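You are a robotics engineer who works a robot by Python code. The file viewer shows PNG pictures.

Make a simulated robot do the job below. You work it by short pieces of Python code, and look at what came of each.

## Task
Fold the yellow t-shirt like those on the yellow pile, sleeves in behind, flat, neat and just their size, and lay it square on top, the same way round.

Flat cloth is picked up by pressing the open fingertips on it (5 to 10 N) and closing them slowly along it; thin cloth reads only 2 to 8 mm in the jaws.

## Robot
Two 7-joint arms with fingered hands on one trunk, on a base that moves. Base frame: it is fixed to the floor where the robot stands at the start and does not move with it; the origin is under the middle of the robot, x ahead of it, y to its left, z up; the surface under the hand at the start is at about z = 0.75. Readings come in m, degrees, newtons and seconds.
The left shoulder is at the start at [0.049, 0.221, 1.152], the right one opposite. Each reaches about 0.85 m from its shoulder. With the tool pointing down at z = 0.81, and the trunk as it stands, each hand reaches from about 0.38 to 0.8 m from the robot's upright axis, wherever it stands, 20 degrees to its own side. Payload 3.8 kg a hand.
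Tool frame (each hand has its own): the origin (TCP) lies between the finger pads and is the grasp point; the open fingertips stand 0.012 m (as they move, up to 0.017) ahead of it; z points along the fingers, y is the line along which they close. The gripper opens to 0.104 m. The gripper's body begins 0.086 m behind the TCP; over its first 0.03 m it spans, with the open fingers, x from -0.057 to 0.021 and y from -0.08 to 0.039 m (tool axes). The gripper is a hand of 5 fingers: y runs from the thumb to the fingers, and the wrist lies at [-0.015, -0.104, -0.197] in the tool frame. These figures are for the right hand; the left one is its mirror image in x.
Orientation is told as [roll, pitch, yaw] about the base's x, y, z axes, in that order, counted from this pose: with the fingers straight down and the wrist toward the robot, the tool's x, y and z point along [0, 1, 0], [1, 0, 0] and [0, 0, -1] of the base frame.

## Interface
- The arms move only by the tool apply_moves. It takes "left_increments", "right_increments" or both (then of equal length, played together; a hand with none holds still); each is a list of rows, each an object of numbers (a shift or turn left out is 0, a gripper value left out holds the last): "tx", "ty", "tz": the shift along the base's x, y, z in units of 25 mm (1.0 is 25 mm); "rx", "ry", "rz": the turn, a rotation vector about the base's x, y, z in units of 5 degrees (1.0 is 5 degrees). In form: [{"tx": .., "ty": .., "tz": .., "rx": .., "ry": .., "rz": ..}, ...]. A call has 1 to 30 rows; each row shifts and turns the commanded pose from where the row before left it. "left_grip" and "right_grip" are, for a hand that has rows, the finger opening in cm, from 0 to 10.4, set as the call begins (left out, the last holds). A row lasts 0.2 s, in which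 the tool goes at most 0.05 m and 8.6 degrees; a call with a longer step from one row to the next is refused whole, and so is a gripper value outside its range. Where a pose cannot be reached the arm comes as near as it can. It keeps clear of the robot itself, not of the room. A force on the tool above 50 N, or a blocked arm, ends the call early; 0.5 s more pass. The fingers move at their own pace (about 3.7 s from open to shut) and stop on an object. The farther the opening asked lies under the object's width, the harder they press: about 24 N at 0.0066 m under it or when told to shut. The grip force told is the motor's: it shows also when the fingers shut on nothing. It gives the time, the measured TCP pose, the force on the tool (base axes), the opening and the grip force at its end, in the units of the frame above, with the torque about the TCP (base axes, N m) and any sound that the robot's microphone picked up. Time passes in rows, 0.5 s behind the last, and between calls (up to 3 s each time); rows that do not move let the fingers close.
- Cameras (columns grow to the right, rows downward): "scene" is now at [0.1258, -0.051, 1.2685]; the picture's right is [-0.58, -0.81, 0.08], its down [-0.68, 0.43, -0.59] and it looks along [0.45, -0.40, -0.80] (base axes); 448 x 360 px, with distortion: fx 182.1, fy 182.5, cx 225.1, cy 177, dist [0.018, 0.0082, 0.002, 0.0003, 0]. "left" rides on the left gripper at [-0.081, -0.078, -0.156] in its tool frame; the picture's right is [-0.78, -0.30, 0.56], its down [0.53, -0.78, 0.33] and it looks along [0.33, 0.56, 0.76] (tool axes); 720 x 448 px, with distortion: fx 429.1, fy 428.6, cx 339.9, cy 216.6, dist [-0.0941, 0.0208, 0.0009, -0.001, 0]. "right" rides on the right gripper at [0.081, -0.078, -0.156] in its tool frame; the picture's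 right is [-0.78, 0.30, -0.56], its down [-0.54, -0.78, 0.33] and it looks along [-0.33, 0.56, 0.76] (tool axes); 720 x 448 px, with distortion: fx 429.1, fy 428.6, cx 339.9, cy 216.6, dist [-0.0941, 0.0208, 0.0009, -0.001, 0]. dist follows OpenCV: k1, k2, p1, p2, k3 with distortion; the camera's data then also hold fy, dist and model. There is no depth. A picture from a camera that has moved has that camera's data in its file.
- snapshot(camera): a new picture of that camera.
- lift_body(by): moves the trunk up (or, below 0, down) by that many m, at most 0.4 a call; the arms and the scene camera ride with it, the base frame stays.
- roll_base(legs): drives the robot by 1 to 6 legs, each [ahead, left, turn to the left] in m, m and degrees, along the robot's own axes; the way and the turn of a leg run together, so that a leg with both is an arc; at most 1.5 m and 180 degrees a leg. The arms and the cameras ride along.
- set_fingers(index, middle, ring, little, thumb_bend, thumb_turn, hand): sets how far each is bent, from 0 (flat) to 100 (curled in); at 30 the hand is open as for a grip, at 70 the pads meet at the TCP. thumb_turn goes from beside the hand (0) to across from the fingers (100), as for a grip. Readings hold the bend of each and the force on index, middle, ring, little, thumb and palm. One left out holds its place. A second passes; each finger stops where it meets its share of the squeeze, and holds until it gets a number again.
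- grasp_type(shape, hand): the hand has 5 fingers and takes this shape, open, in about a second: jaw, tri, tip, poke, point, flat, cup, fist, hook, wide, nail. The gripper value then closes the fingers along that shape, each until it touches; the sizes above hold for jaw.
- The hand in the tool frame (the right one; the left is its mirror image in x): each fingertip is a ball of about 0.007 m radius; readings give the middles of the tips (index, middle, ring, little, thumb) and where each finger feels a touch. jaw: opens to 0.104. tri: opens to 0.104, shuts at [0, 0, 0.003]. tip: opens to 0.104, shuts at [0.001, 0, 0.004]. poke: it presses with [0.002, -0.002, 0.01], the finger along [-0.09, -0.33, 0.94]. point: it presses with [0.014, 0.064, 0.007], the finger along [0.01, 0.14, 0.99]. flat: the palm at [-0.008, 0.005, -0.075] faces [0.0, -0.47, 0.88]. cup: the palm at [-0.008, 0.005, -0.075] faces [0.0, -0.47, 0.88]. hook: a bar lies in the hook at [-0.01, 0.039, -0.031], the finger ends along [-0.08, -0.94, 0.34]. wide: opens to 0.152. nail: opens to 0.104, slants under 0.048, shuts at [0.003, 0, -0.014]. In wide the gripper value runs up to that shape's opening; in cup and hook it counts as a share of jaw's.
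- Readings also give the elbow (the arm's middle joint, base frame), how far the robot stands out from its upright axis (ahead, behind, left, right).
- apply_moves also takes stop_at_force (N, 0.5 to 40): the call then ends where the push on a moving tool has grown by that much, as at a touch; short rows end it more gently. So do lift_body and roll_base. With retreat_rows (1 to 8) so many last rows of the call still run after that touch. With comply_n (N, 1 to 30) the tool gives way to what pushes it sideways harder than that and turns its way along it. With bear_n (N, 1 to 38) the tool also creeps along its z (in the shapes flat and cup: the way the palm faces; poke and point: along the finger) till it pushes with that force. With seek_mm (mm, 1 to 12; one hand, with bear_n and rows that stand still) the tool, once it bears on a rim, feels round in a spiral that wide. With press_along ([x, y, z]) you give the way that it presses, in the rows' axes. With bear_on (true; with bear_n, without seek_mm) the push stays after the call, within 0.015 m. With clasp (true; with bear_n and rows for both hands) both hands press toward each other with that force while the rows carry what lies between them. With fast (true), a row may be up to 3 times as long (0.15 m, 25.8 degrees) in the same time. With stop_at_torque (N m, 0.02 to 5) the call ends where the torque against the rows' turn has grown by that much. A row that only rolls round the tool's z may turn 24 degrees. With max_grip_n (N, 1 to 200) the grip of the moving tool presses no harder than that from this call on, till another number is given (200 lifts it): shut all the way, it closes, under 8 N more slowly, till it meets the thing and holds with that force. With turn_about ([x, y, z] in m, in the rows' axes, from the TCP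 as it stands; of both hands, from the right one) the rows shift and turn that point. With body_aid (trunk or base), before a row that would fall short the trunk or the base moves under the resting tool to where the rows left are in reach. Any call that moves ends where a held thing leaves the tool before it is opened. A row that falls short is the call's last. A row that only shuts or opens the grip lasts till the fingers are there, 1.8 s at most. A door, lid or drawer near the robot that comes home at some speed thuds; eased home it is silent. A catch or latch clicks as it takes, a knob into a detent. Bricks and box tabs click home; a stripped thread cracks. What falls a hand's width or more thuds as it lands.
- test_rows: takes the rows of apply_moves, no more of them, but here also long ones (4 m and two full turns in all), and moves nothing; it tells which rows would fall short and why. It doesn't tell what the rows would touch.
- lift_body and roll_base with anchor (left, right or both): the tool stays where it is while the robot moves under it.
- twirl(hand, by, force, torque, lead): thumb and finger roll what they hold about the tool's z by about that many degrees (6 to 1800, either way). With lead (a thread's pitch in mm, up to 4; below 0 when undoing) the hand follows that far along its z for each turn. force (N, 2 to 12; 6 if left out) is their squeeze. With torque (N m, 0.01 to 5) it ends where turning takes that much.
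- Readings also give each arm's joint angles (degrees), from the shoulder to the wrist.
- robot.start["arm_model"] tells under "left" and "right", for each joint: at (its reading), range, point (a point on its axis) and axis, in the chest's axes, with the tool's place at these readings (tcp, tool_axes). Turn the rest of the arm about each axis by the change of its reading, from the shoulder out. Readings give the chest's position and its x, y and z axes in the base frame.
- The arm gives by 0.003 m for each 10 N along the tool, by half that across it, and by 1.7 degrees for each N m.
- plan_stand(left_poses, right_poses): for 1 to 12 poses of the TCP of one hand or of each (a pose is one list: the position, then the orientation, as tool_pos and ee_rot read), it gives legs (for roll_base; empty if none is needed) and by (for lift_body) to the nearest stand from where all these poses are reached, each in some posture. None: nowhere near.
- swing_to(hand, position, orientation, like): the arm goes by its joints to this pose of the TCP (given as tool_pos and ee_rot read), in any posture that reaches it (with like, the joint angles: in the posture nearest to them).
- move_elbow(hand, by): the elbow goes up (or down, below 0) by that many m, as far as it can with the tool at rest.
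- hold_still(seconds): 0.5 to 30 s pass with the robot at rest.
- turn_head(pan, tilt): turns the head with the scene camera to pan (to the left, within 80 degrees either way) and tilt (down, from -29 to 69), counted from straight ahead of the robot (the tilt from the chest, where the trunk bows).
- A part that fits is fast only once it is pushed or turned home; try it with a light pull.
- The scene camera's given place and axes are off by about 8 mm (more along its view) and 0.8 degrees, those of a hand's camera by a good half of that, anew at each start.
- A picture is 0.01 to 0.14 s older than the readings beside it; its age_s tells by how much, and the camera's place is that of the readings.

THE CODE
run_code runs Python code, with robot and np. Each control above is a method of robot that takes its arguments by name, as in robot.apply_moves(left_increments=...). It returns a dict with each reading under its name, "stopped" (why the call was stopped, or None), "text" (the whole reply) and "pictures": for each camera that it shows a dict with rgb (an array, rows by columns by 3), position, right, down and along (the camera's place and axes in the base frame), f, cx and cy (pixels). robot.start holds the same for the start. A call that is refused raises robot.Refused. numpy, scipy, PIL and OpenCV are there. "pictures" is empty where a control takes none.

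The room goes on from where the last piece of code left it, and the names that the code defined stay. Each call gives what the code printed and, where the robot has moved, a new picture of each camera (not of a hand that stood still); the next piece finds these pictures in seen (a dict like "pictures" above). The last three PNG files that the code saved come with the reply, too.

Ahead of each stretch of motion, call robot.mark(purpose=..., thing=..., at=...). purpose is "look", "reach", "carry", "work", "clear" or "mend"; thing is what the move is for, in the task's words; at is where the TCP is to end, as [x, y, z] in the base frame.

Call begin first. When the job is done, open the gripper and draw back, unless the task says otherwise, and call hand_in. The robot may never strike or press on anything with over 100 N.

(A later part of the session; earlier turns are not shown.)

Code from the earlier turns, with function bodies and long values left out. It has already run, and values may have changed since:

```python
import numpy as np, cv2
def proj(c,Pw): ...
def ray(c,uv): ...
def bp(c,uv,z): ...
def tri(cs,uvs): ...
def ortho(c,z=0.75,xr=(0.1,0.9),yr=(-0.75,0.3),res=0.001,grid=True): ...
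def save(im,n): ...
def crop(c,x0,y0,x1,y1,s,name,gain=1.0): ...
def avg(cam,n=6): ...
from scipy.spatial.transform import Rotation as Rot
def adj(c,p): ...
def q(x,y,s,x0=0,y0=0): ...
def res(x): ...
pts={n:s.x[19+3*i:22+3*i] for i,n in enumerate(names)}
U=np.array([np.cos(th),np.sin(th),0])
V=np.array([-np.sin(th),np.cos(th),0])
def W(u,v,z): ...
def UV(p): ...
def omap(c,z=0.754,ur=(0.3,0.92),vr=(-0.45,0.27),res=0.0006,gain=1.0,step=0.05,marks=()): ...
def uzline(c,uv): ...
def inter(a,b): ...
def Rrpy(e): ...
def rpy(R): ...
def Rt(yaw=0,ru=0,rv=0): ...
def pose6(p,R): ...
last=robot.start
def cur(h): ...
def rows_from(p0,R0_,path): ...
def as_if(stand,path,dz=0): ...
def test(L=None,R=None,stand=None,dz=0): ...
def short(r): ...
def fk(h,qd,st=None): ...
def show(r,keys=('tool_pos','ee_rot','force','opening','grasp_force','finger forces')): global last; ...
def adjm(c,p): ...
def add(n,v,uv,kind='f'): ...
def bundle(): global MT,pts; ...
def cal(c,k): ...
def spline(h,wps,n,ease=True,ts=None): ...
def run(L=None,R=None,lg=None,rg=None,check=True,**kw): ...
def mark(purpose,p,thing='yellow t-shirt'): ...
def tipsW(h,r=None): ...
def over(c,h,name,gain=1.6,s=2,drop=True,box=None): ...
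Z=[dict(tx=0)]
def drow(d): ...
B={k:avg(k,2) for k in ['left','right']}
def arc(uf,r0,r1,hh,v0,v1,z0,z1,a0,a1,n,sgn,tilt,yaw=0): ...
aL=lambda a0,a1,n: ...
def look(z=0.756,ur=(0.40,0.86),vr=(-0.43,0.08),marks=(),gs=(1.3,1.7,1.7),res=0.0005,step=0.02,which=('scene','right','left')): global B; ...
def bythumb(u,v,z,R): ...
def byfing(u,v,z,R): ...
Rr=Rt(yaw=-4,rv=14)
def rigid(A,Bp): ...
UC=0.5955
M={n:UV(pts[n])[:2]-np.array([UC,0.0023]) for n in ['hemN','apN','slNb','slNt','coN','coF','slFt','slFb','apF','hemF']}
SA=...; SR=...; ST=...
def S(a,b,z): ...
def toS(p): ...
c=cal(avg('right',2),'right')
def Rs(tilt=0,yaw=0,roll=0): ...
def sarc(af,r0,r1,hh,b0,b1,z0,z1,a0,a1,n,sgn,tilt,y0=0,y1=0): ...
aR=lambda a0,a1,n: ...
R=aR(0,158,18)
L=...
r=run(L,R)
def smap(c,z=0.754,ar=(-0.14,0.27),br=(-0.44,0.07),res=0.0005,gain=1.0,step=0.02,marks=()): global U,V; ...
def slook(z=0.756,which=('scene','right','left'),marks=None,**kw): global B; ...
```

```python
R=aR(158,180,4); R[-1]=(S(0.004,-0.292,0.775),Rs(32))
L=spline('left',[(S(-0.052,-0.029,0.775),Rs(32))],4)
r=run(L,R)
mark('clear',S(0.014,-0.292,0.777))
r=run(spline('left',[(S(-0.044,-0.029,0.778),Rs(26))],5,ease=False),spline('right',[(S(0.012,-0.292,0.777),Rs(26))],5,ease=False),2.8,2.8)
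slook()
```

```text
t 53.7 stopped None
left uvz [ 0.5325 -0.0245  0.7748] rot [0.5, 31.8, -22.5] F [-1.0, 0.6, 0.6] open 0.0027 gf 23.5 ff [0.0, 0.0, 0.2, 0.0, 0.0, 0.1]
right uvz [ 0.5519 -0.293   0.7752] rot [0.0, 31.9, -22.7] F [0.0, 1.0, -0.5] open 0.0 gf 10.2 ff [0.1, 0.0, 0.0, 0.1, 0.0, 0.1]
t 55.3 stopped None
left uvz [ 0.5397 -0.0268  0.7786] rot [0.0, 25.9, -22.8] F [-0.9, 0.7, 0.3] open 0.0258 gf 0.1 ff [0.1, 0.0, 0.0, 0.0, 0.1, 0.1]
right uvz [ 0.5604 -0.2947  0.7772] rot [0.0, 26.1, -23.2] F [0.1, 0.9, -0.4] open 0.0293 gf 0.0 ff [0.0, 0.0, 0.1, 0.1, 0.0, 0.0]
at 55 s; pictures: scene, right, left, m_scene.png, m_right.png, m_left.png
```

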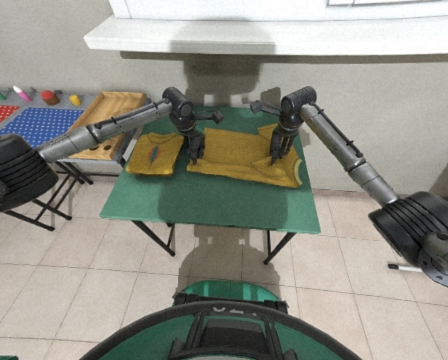

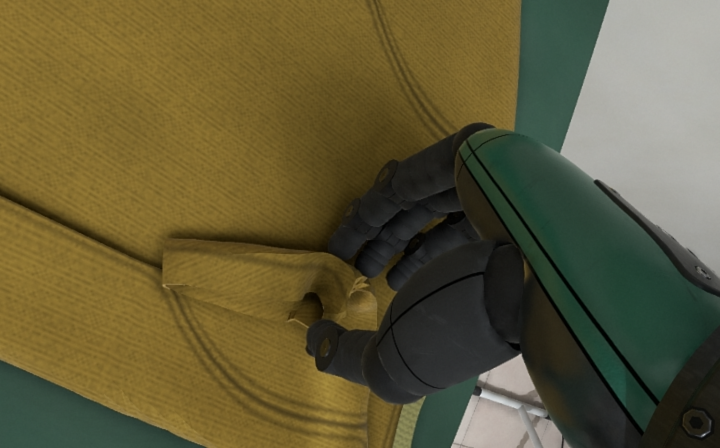

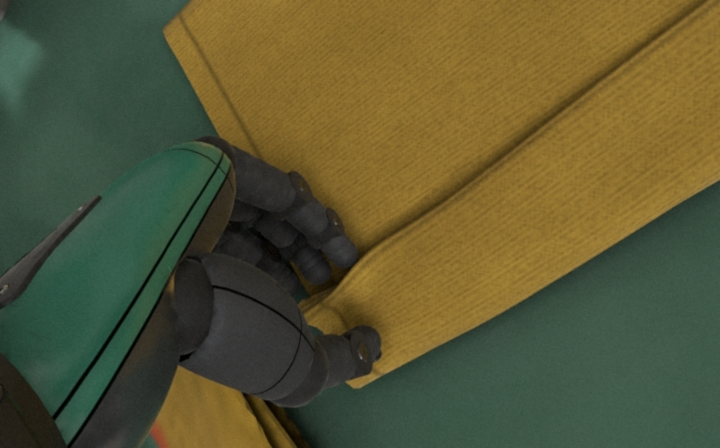

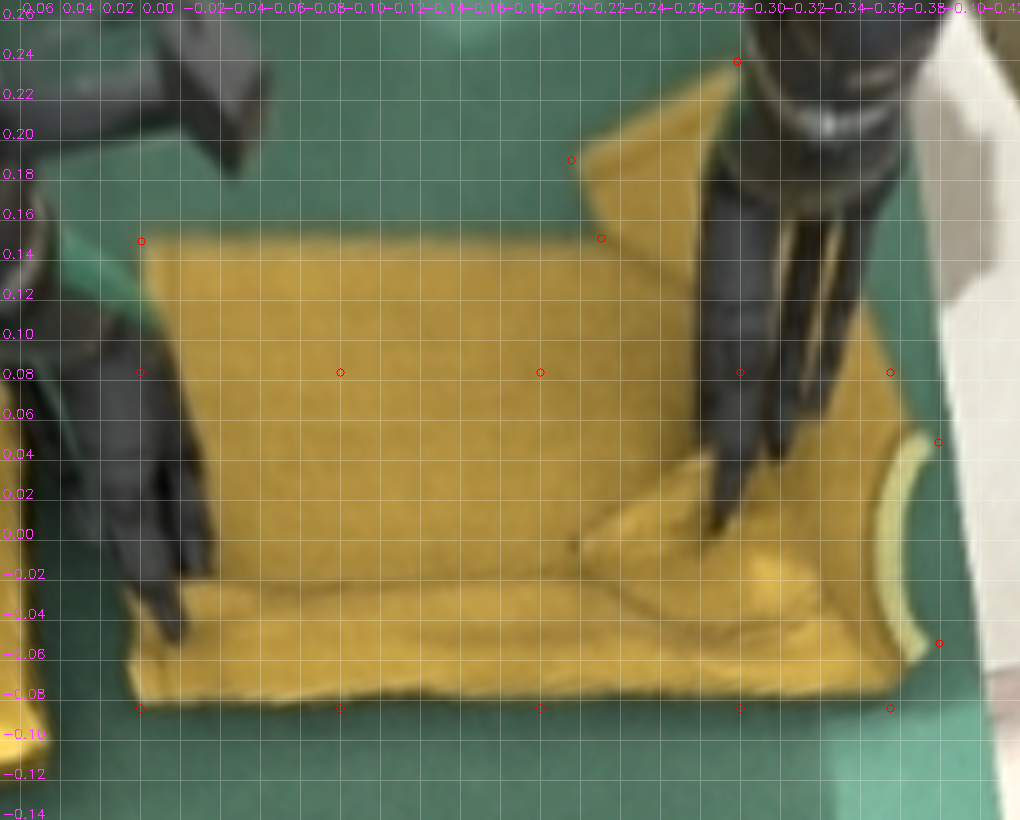

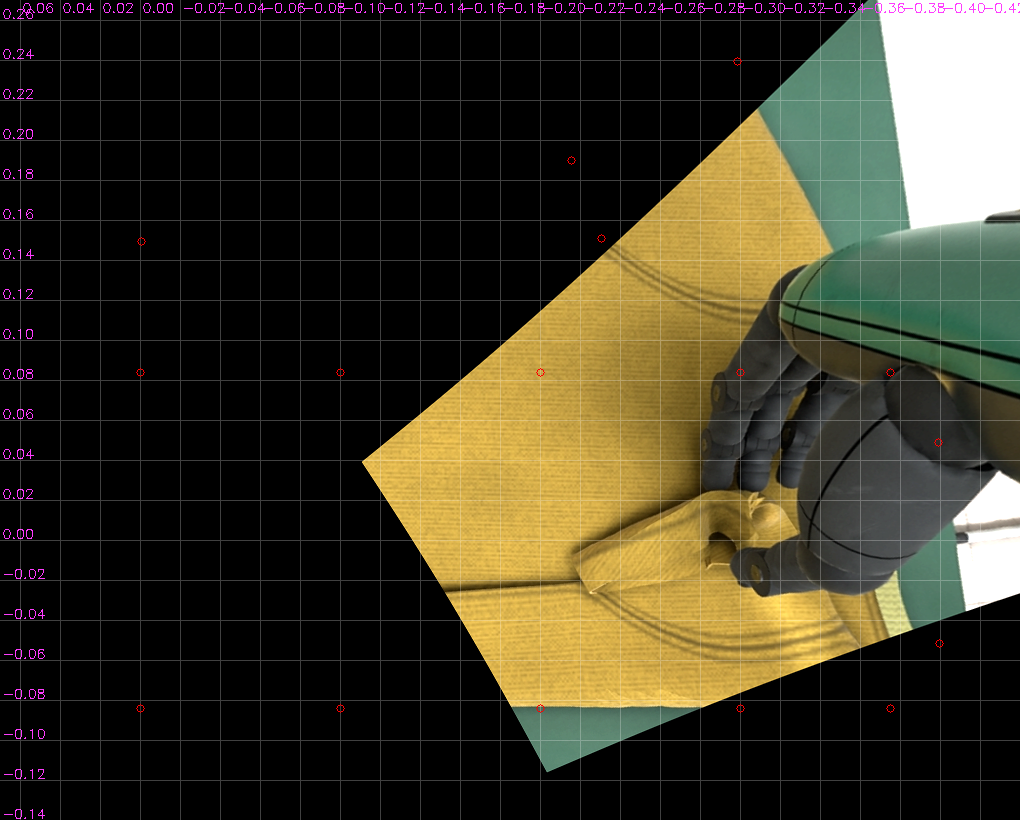

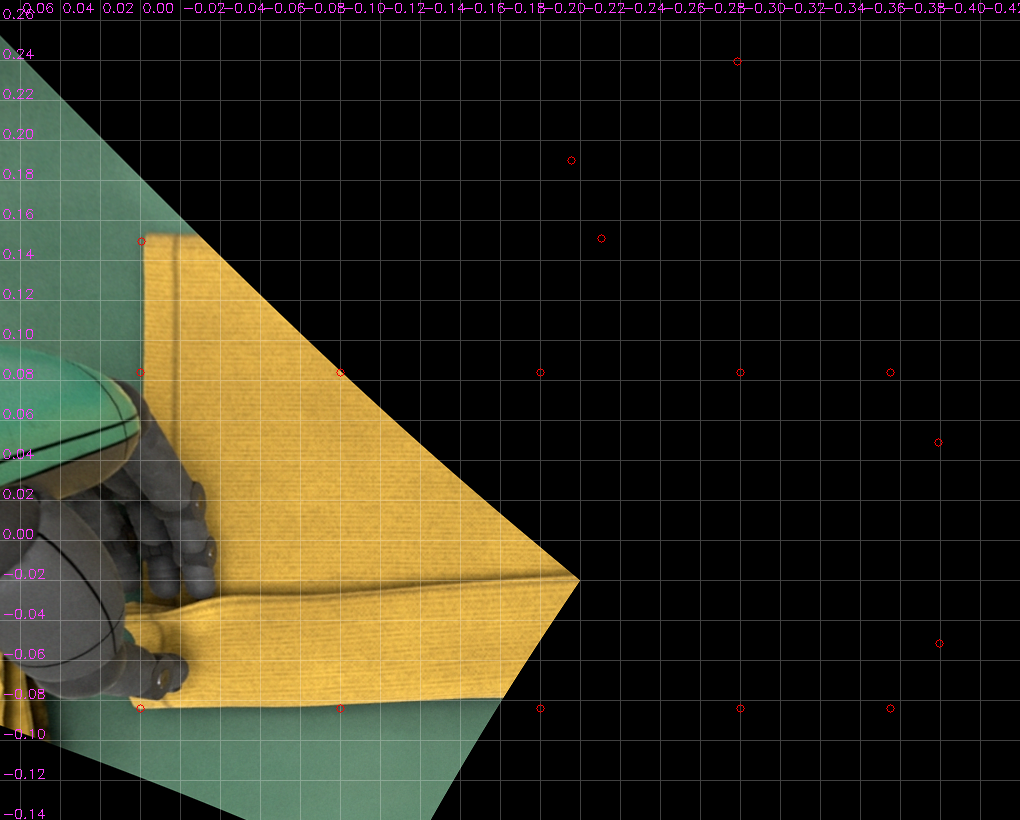

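```python
TB=np.array([0,-0.0225,0.003])
def sth(a,b,z,R): return (S(a,b,z)-R@TB,R)
print(toS(tipsW('right')[4]),toS(tipsW('left')[4]))
R=spline('right',[sth(-0.022,-0.285,0.774,Rs(8)),sth(-0.020,-0.281,0.7665,Rs(-6)),sth(0.0,-0.281,0.765,Rs(-13)),sth(0.045,-0.288,0.764,Rs(-16)),sth(0.075,-0.292,0.772,Rs(-16))],16,ease=False,ts=[0,0.18,0.34,0.5,0.82,1])
L=spline('left',[sth(-0.060,-0.024,0.779,Rs(8)),sth(-0.050,-0.020,0.773,Rs(-6)),sth(-0.035,-0.018,0.770,Rs(-13)),sth(-0.005,-0.018,0.768,Rs(-16)),sth(0.02,-0.022,0.776,Rs(-16))],16,ease=False,ts=[0,0.18,0.34,0.5,0.82,1])
mark('work',R[-1][0])
r=run(L,R)
slook()
```

```text
[-0.00836081 -0.29227196  0.78391517] [-0.06534443 -0.03090723  0.7856472 ]
t 58.9 stopped None
left uvz [ 0.6258 -0.0307  0.7854] rot [0.0, -15.8, -23.2] F [0.5, 0.1, -0.3] open 0.0258 gf 0.1 ff [0.0, 0.1, 0.1, 0.0, 0.0, 0.0]
right uvz [ 0.6429 -0.3067  0.7809] rot [0.0, -15.9, -22.5] F [-0.1, -0.6, -0.1] open 0.0293 gf 0.1 ff [0.0, 0.0, 0.0, 0.1, 0.1, 0.0]
at 59 s; pictures: scene, right, left, m_scene.png, m_right.png, m_left.png
```

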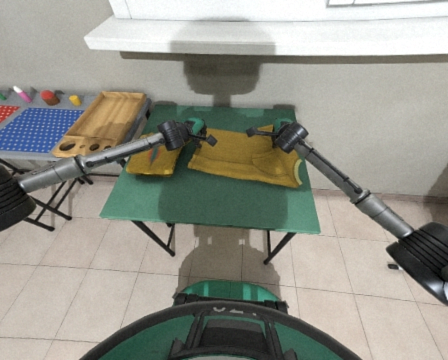

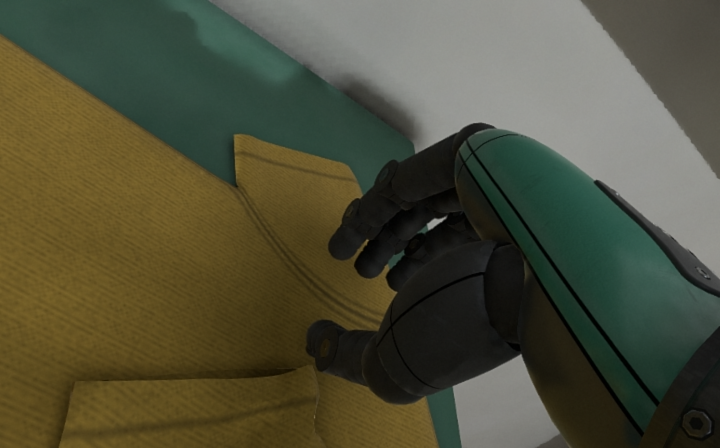

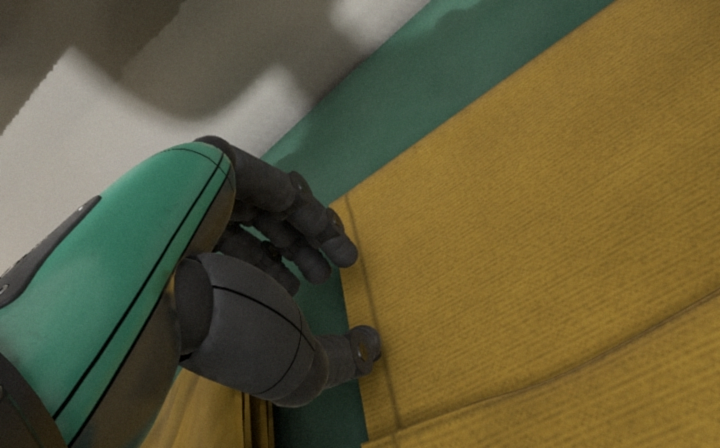

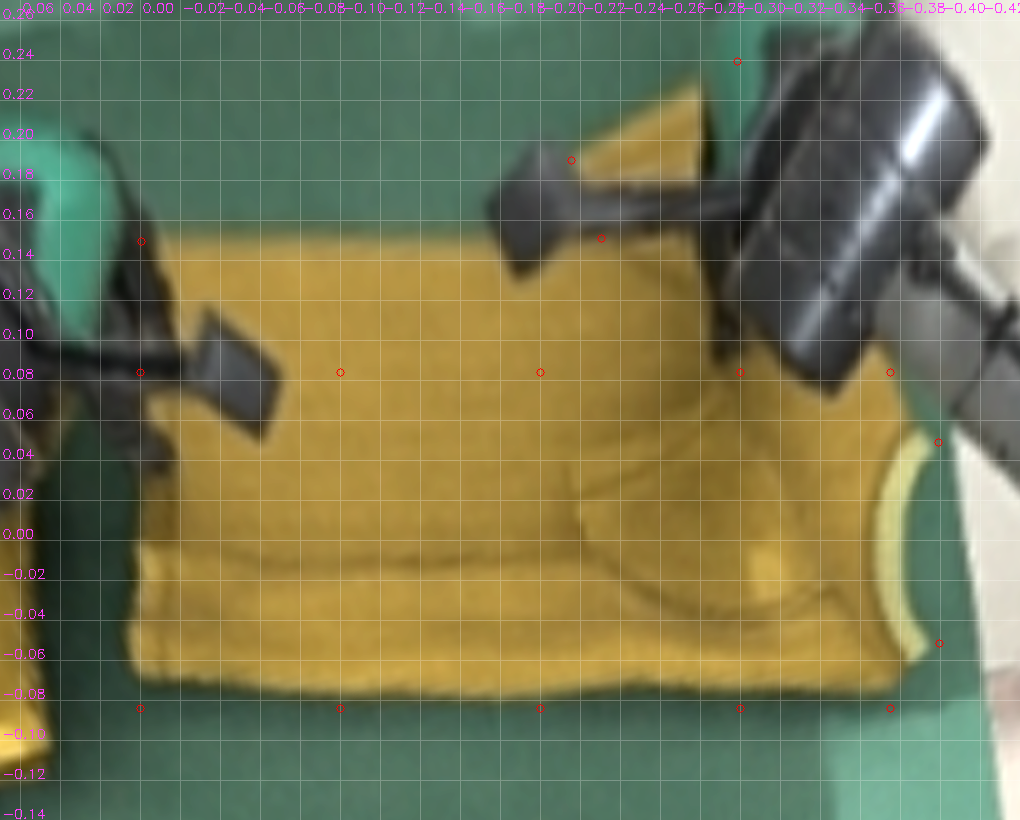

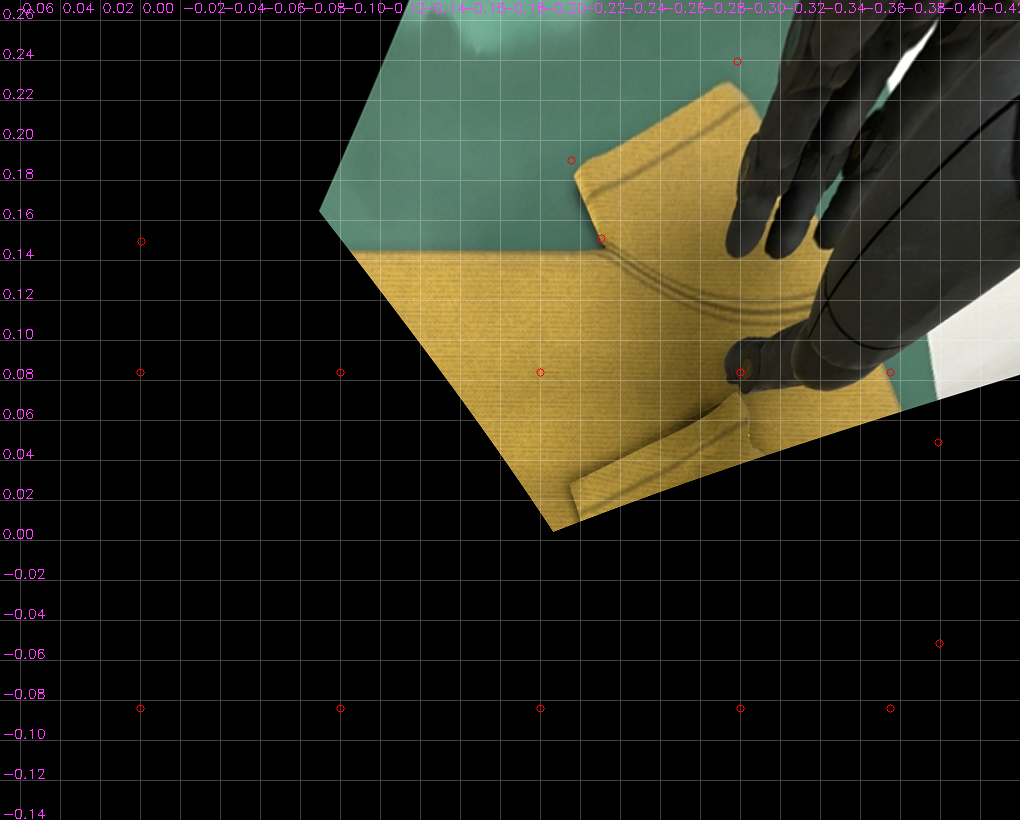

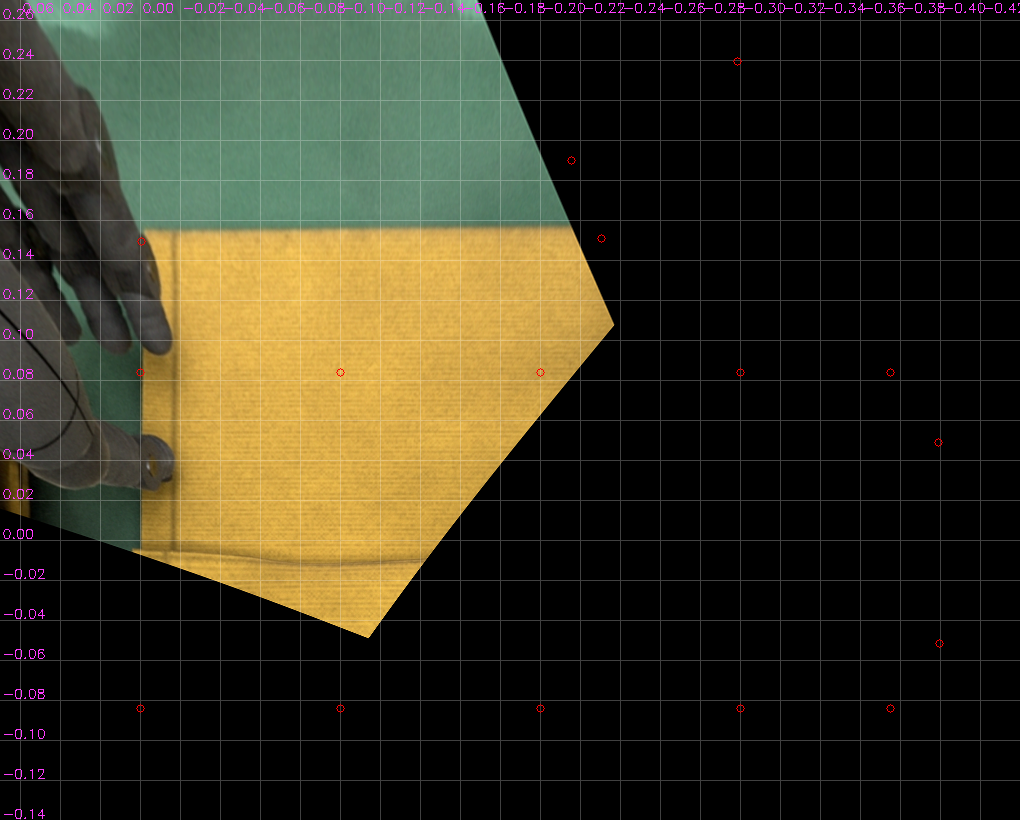

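```python
mark('reach',S(0.204,-0.294,0.775))
r=robot.roll_base(legs=[[0.06,0,0]]); show(r); print(UV(np.array(r['robot x, y, heading'][:2]+[0])))
L=spline('left',[(S(0.122,-0.024,0.783),Rs(-8)),(S(0.134,-0.024,0.775),Rs(0))],6)
R=spline('right',[(S(0.188,-0.294,0.780),Rs(-8)),(S(0.204,-0.294,0.773),Rs(0))],6)
r=run(L,R,2.5,None)
for h in ('left','right'):
    t,Rm,pj=fk(h,last[h+'_joint angles']); print(h,'wrist',UV(pj[5]).round(3),'elbow',UV(pj[3]).round(3))
slook(z=0.754,which=('right','left'),marks=[toS(t) for h in('left','right') for t in tipsW(h)],ar=(0.0,0.27),res=0.0004)
```

```text
t 60.6 stopped None
left uvz [ 0.6836 -0.0302  0.7862] rot [0.0, -16.0, -23.2] F [0.3, -0.2, -0.3] open 0.0258 gf 0.0 ff [0.0, 0.0, 0.0, 0.0, 0.1, 0.0]
right uvz [ 0.7008 -0.3055  0.7818] rot [-0.1, -16.1, -22.5] F [-0.1, -0.3, 0.1] open 0.0293 gf 0.2 ff [0.1, 0.0, 0.0, 0.1, 0.0, 0.0]
[ 0.05989822 -0.16918857  0.        ]
t 62.8 stopped None
left uvz [ 0.7182 -0.0448  0.7739] rot [-0.2, 0.0, -23.0] F [0.2, 0.2, -0.1] open 0.0236 gf 0.0 ff [0.1, 0.0, 0.0, 0.0, 0.0, 0.0]
right uvz [ 0.7511 -0.323   0.7717] rot [0.0, 0.1, -22.7] F [-0.2, -0.2, -0.1] open 0.0293 gf 0.0 ff [0.1, 0.0, 0.0, 0.0, 0.0, 0.0]
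left wrist [ 0.617 -0.015  0.971] elbow [0.349 0.166 1.034]
right wrist [ 0.646 -0.323  0.969] elbow [ 0.341 -0.447  0.983]
at 63 s; pictures: scene, right, left, m_right.png, m_left.png
```

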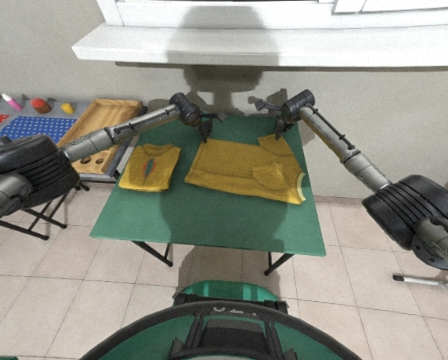

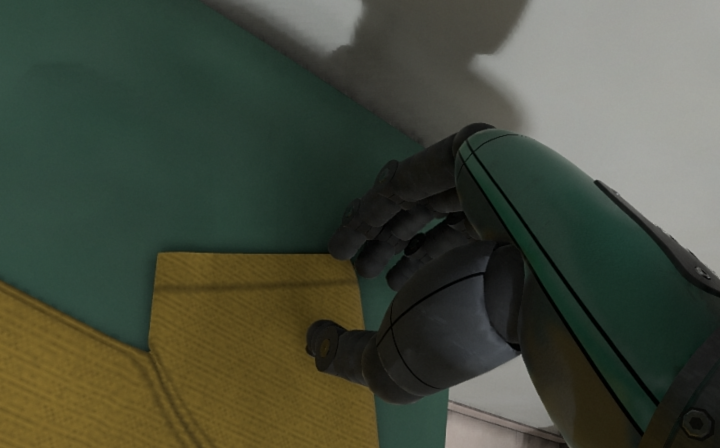

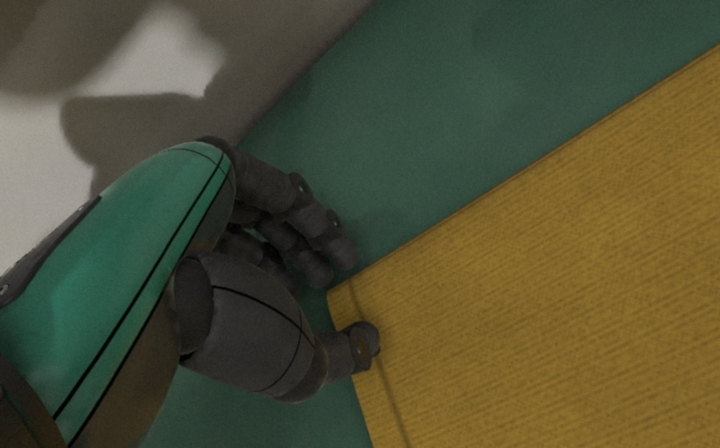

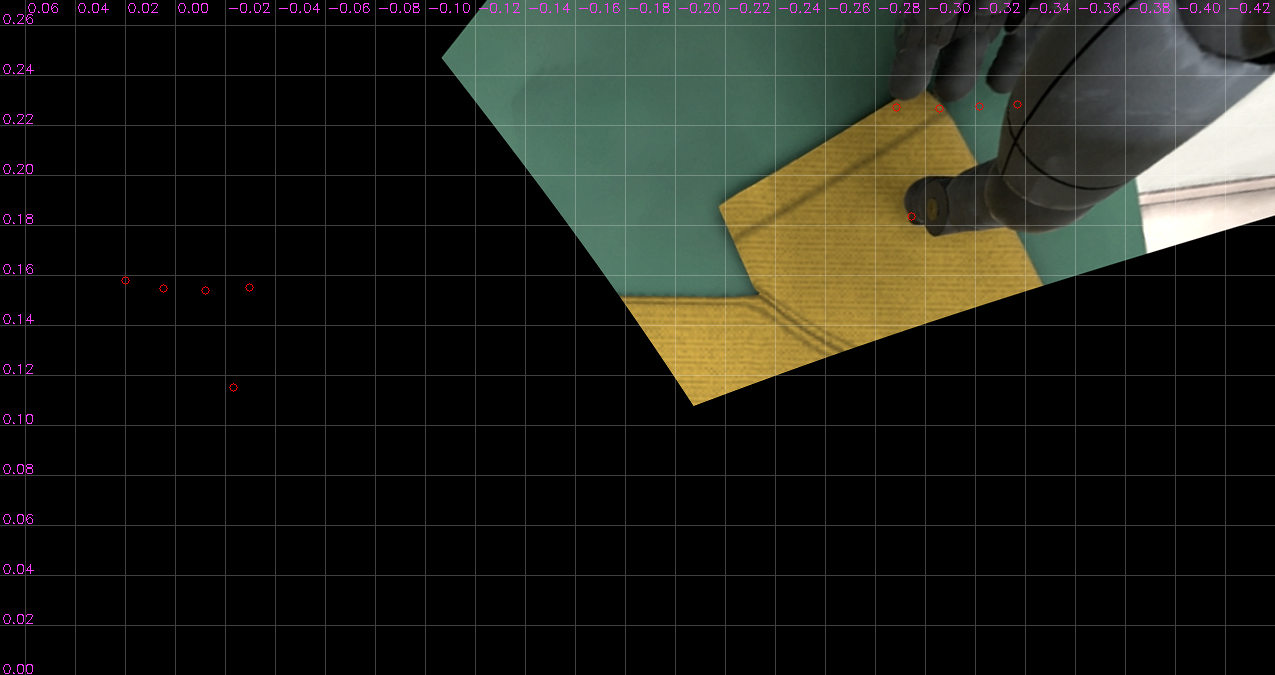

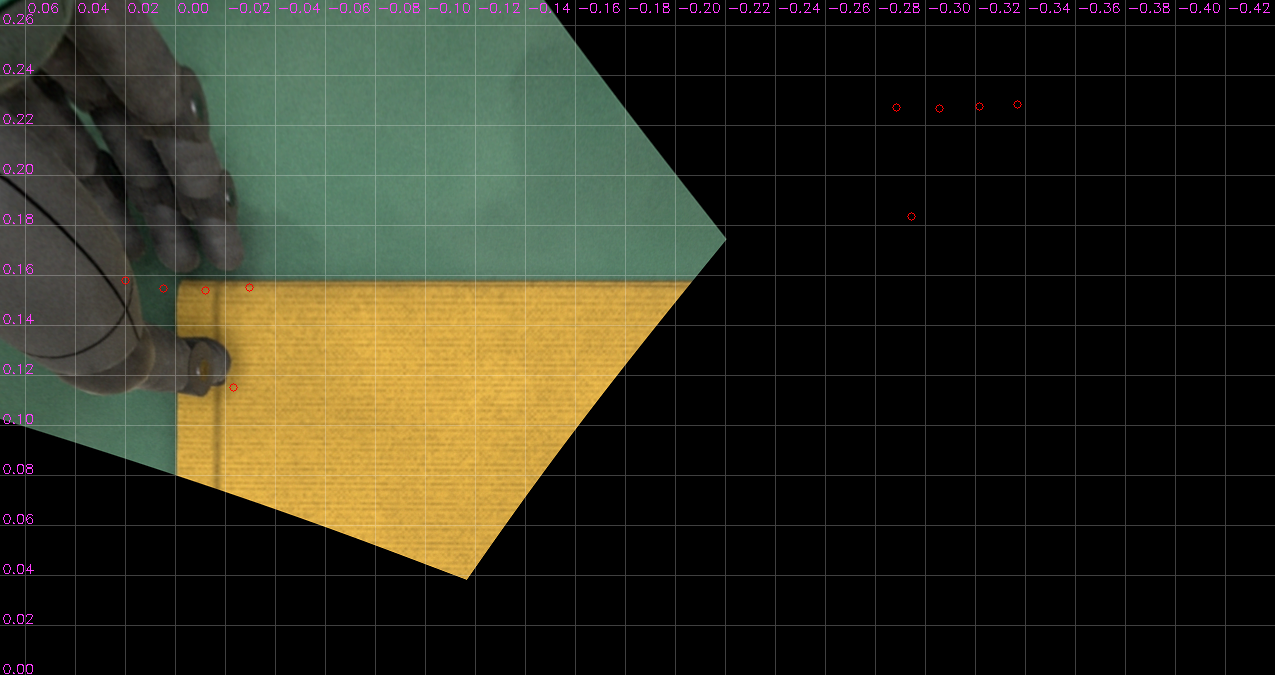

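```python
mark('reach',S(0.202,-0.294,0.759))
r=run(spline('left',[(S(0.134,-0.023,0.765),Rs(0))],2),spline('right',[(S(0.202,-0.294,0.764),Rs(0))],2))
r=robot.apply_moves(left_increments=Z*5,right_increments=Z*5,bear_n=7); show(r)
print([toS(t).round(4) for t in tipsW('left')[[0,1,4]]],[toS(t).round(4) for t in tipsW('right')[[0,1,4]]])
A_=S(1,0,0)-S(0,0,0); B_=S(0,1,0)-S(0,0,0)
mark('work',S(0.187,-0.294,0.759))
r=robot.apply_moves(left_increments=[drow(-A_*0.0028)]*4+[drow(-A_*0.0003)]*5,right_increments=[drow(-A_*0.0029)]*5+[drow(-A_*0.0003)]*4,left_grip=0,right_grip=0,bear_n=7,max_grip_n=10); show(r)
print(r['left_fingertips'],r['right_fingertips'])
print([toS(t).round(4) for t in tipsW('left')[[0,1,4]]],[toS(t).round(4) for t in tipsW('right')[[0,1,4]]])
slook(which=('scene',))
B={k:avg(k,2) for k in ['left','right']}
crop(B['left'],220,170,520,420,3,'c1.png',2.0); crop(B['right'],160,120,460,400,3,'c2.png',2.2)
```

```text
t 63.8 stopped None
left uvz [ 0.7172 -0.0449  0.765 ] rot [0.1, 0.2, -22.6] F [0.0, 0.0, 0.3] open 0.0236 gf 0.2 ff [0.0, 0.1, 0.0, 0.0, 0.0, 0.1]
right uvz [ 0.7466 -0.3222  0.7641] rot [0.0, 0.0, -22.7] F [-0.2, -0.2, -0.3] open 0.0293 gf 0.1 ff [0.0, 0.1, 0.0, 0.1, 0.0, 0.0]
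t 65.3 stopped None
left uvz [ 0.717  -0.0452  0.7615] rot [0.1, 0.0, -22.7] F [-0.9, 0.5, 6.1] open 0.0262 gf 7.8 ff [0.0, 0.1, 0.1, 0.0, 0.1, 0.0]
right uvz [ 0.747  -0.3219  0.7569] rot [0.1, -0.2, -22.7] F [-1.3, 0.1, 8.4] open 0.0255 gf 0.1 ff [0.0, 0.0, 0.0, 0.1, 0.0, 0.1]
[array([ 0.1526, -0.0287,  0.758 ]), array([ 0.1529, -0.0123,  0.7575]), array([ 0.1135, -0.0237,  0.7601])] [array([ 0.2231, -0.2877,  0.7523]), array([ 0.2225, -0.3051,  0.7531]), array([ 0.1795, -0.2939,  0.753 ])]
t 67.8 stopped None
left uvz [ 0.7064 -0.0442  0.7607] rot [0.0, -0.3, -22.6] F [1.7, -0.9, 7.0] open 0.008 gf 10.4 ff [3.4, 0.0, 0.0, 0.0, 0.0, 0.1]
right uvz [ 0.7322 -0.3204  0.7578] rot [0.0, -0.4, -22.7] F [1.2, -0.4, 7.2] open 0.0 gf 10.2 ff [0.1, 0.0, 0.0, 0.0, 0.1, 0.0]
[[-0.0062, 0.0089, 0.003], [0.01, 0.0079, 0.0025], [0.0283, 0.0046, 0.0006], [0.0424, 0.0069, -0.0125], [-0.0008, -0.0064, 0.0009]] [[0.008, 0.0002, 0.0029], [-0.0107, 0.0053, 0.0049], [-0.0278, -0.0001, -0.0005], [-0.0432, 0.0026, -0.0115], [-0.0002, -0.0057, 0.0046]]
[array([ 0.132 , -0.0302,  0.7577]), array([ 0.131 , -0.014 ,  0.7582]), array([ 0.1167, -0.0248,  0.7598])] [array([ 0.1868, -0.2859,  0.7549]), array([ 0.192 , -0.3046,  0.7529]), array([ 0.181 , -0.2942,  0.7532])]
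at 68 s; pictures: scene, right, left, m_scene.png, c1.png, c2.png
```

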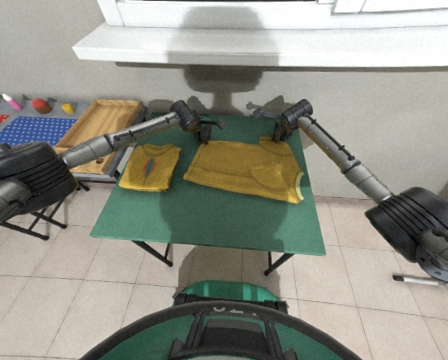

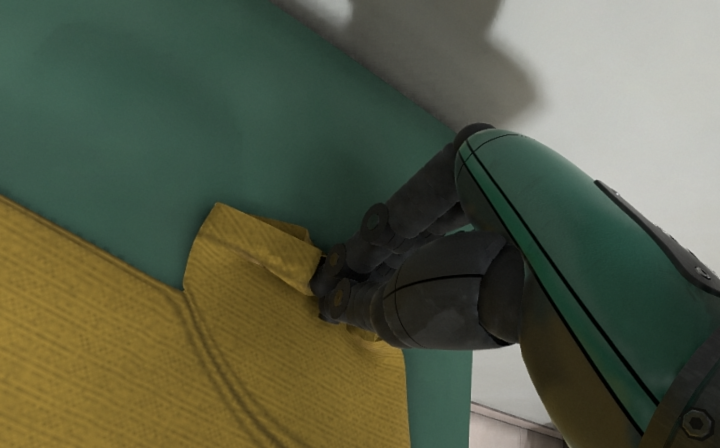

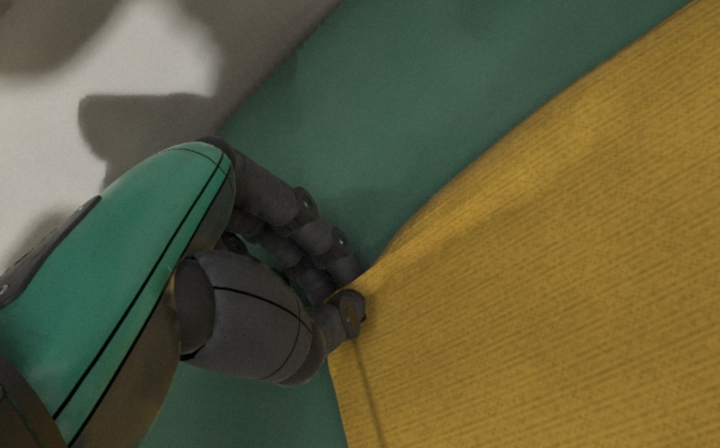

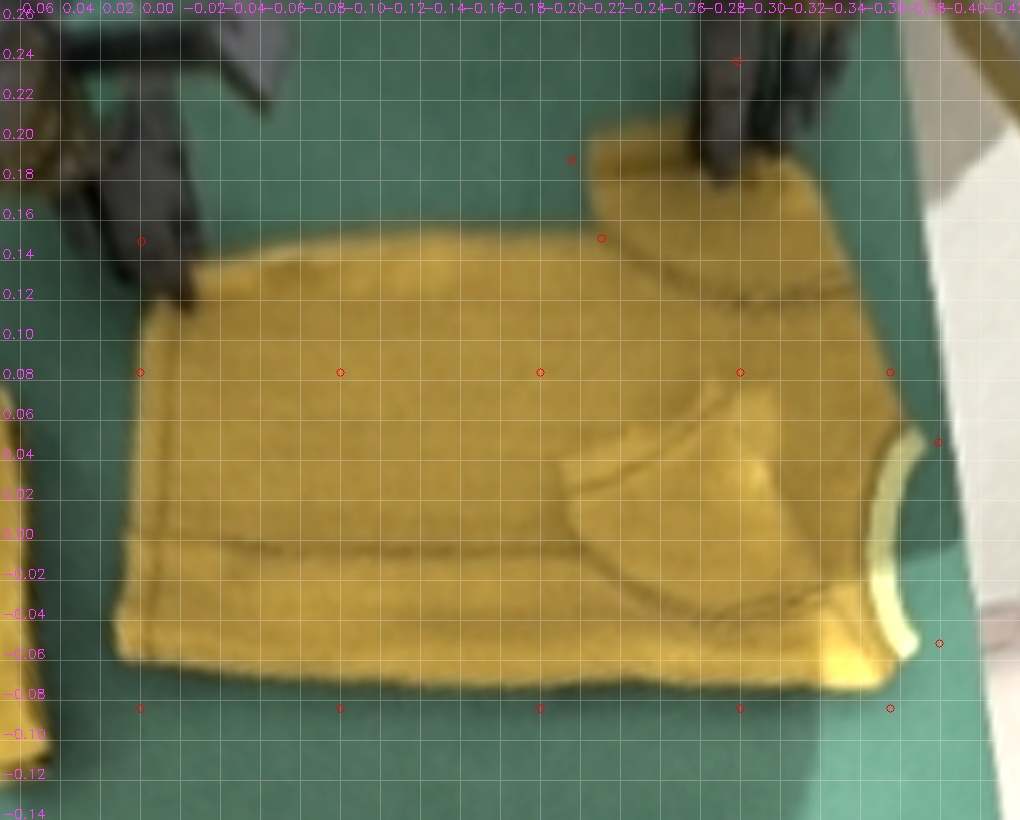

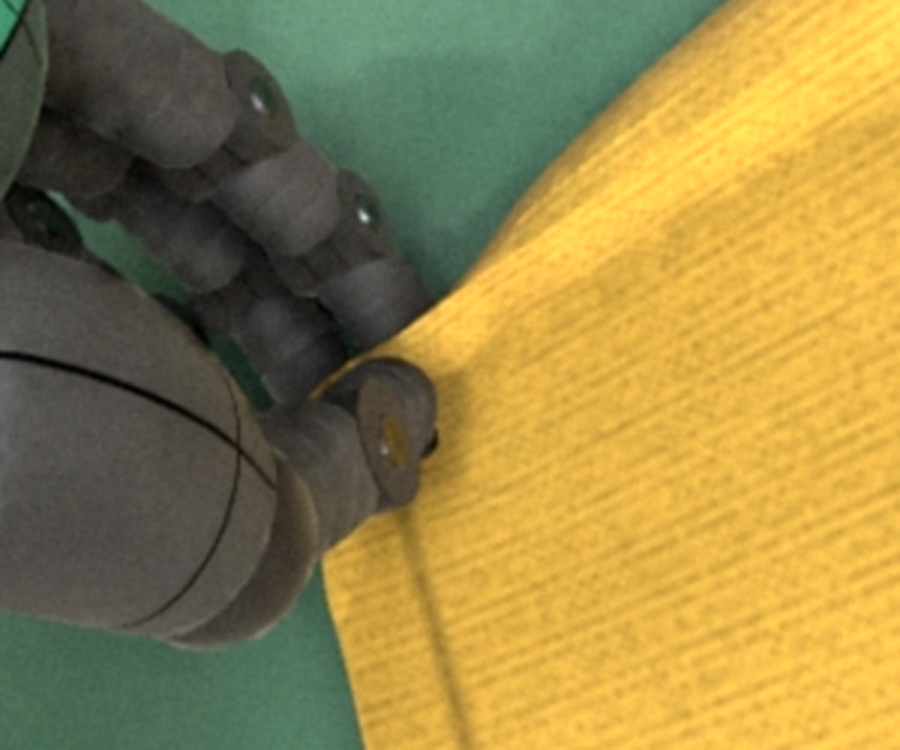

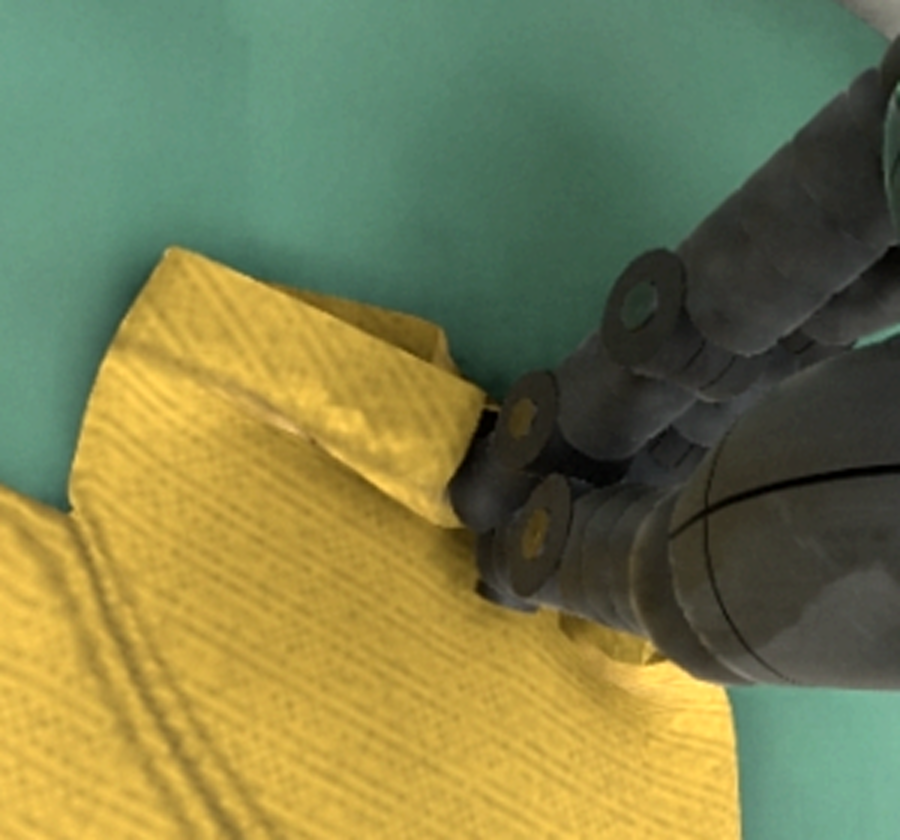

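```python
print(toS(cur('right')[0]),toS(cur('left')[0]))
aR=lambda a0,a1,n: sarc(0.089,0.098,0.071,0.060,-0.294,-0.293,0.759,0.779,a0,a1,n,-1,28)
aL=lambda a0,a1,n: sarc(0.097,0.0265,0.027,0.020,-0.0235,-0.024,0.762,0.777,a0,a1,n,-1,28)
mark('work',aR(0,180,1)[-1][0])
r=run(aL(0,155,17),aR(0,155,17))
slook()
```

```text
[ 0.18662472 -0.29394392  0.7578    ] [ 0.12307823 -0.02398078  0.7607    ]
t 71.6 stopped None
left uvz [ 0.6548 -0.0363  0.7776] rot [0.3, -23.9, -22.8] F [0.6, -0.3, -0.6] open 0.0076 gf 10.1 ff [0.0, 0.0, 0.1, 0.0, 0.0, 0.1]
right uvz [ 0.567  -0.2965  0.7962] rot [0.3, -23.8, -22.9] F [0.0, -0.7, 0.0] open 0.0 gf 10.1 ff [0.0, 0.1, 0.1, 0.0, 0.1, 0.0]
at 72 s; pictures: scene, right, left, m_scene.png, m_right.png, m_left.png
```

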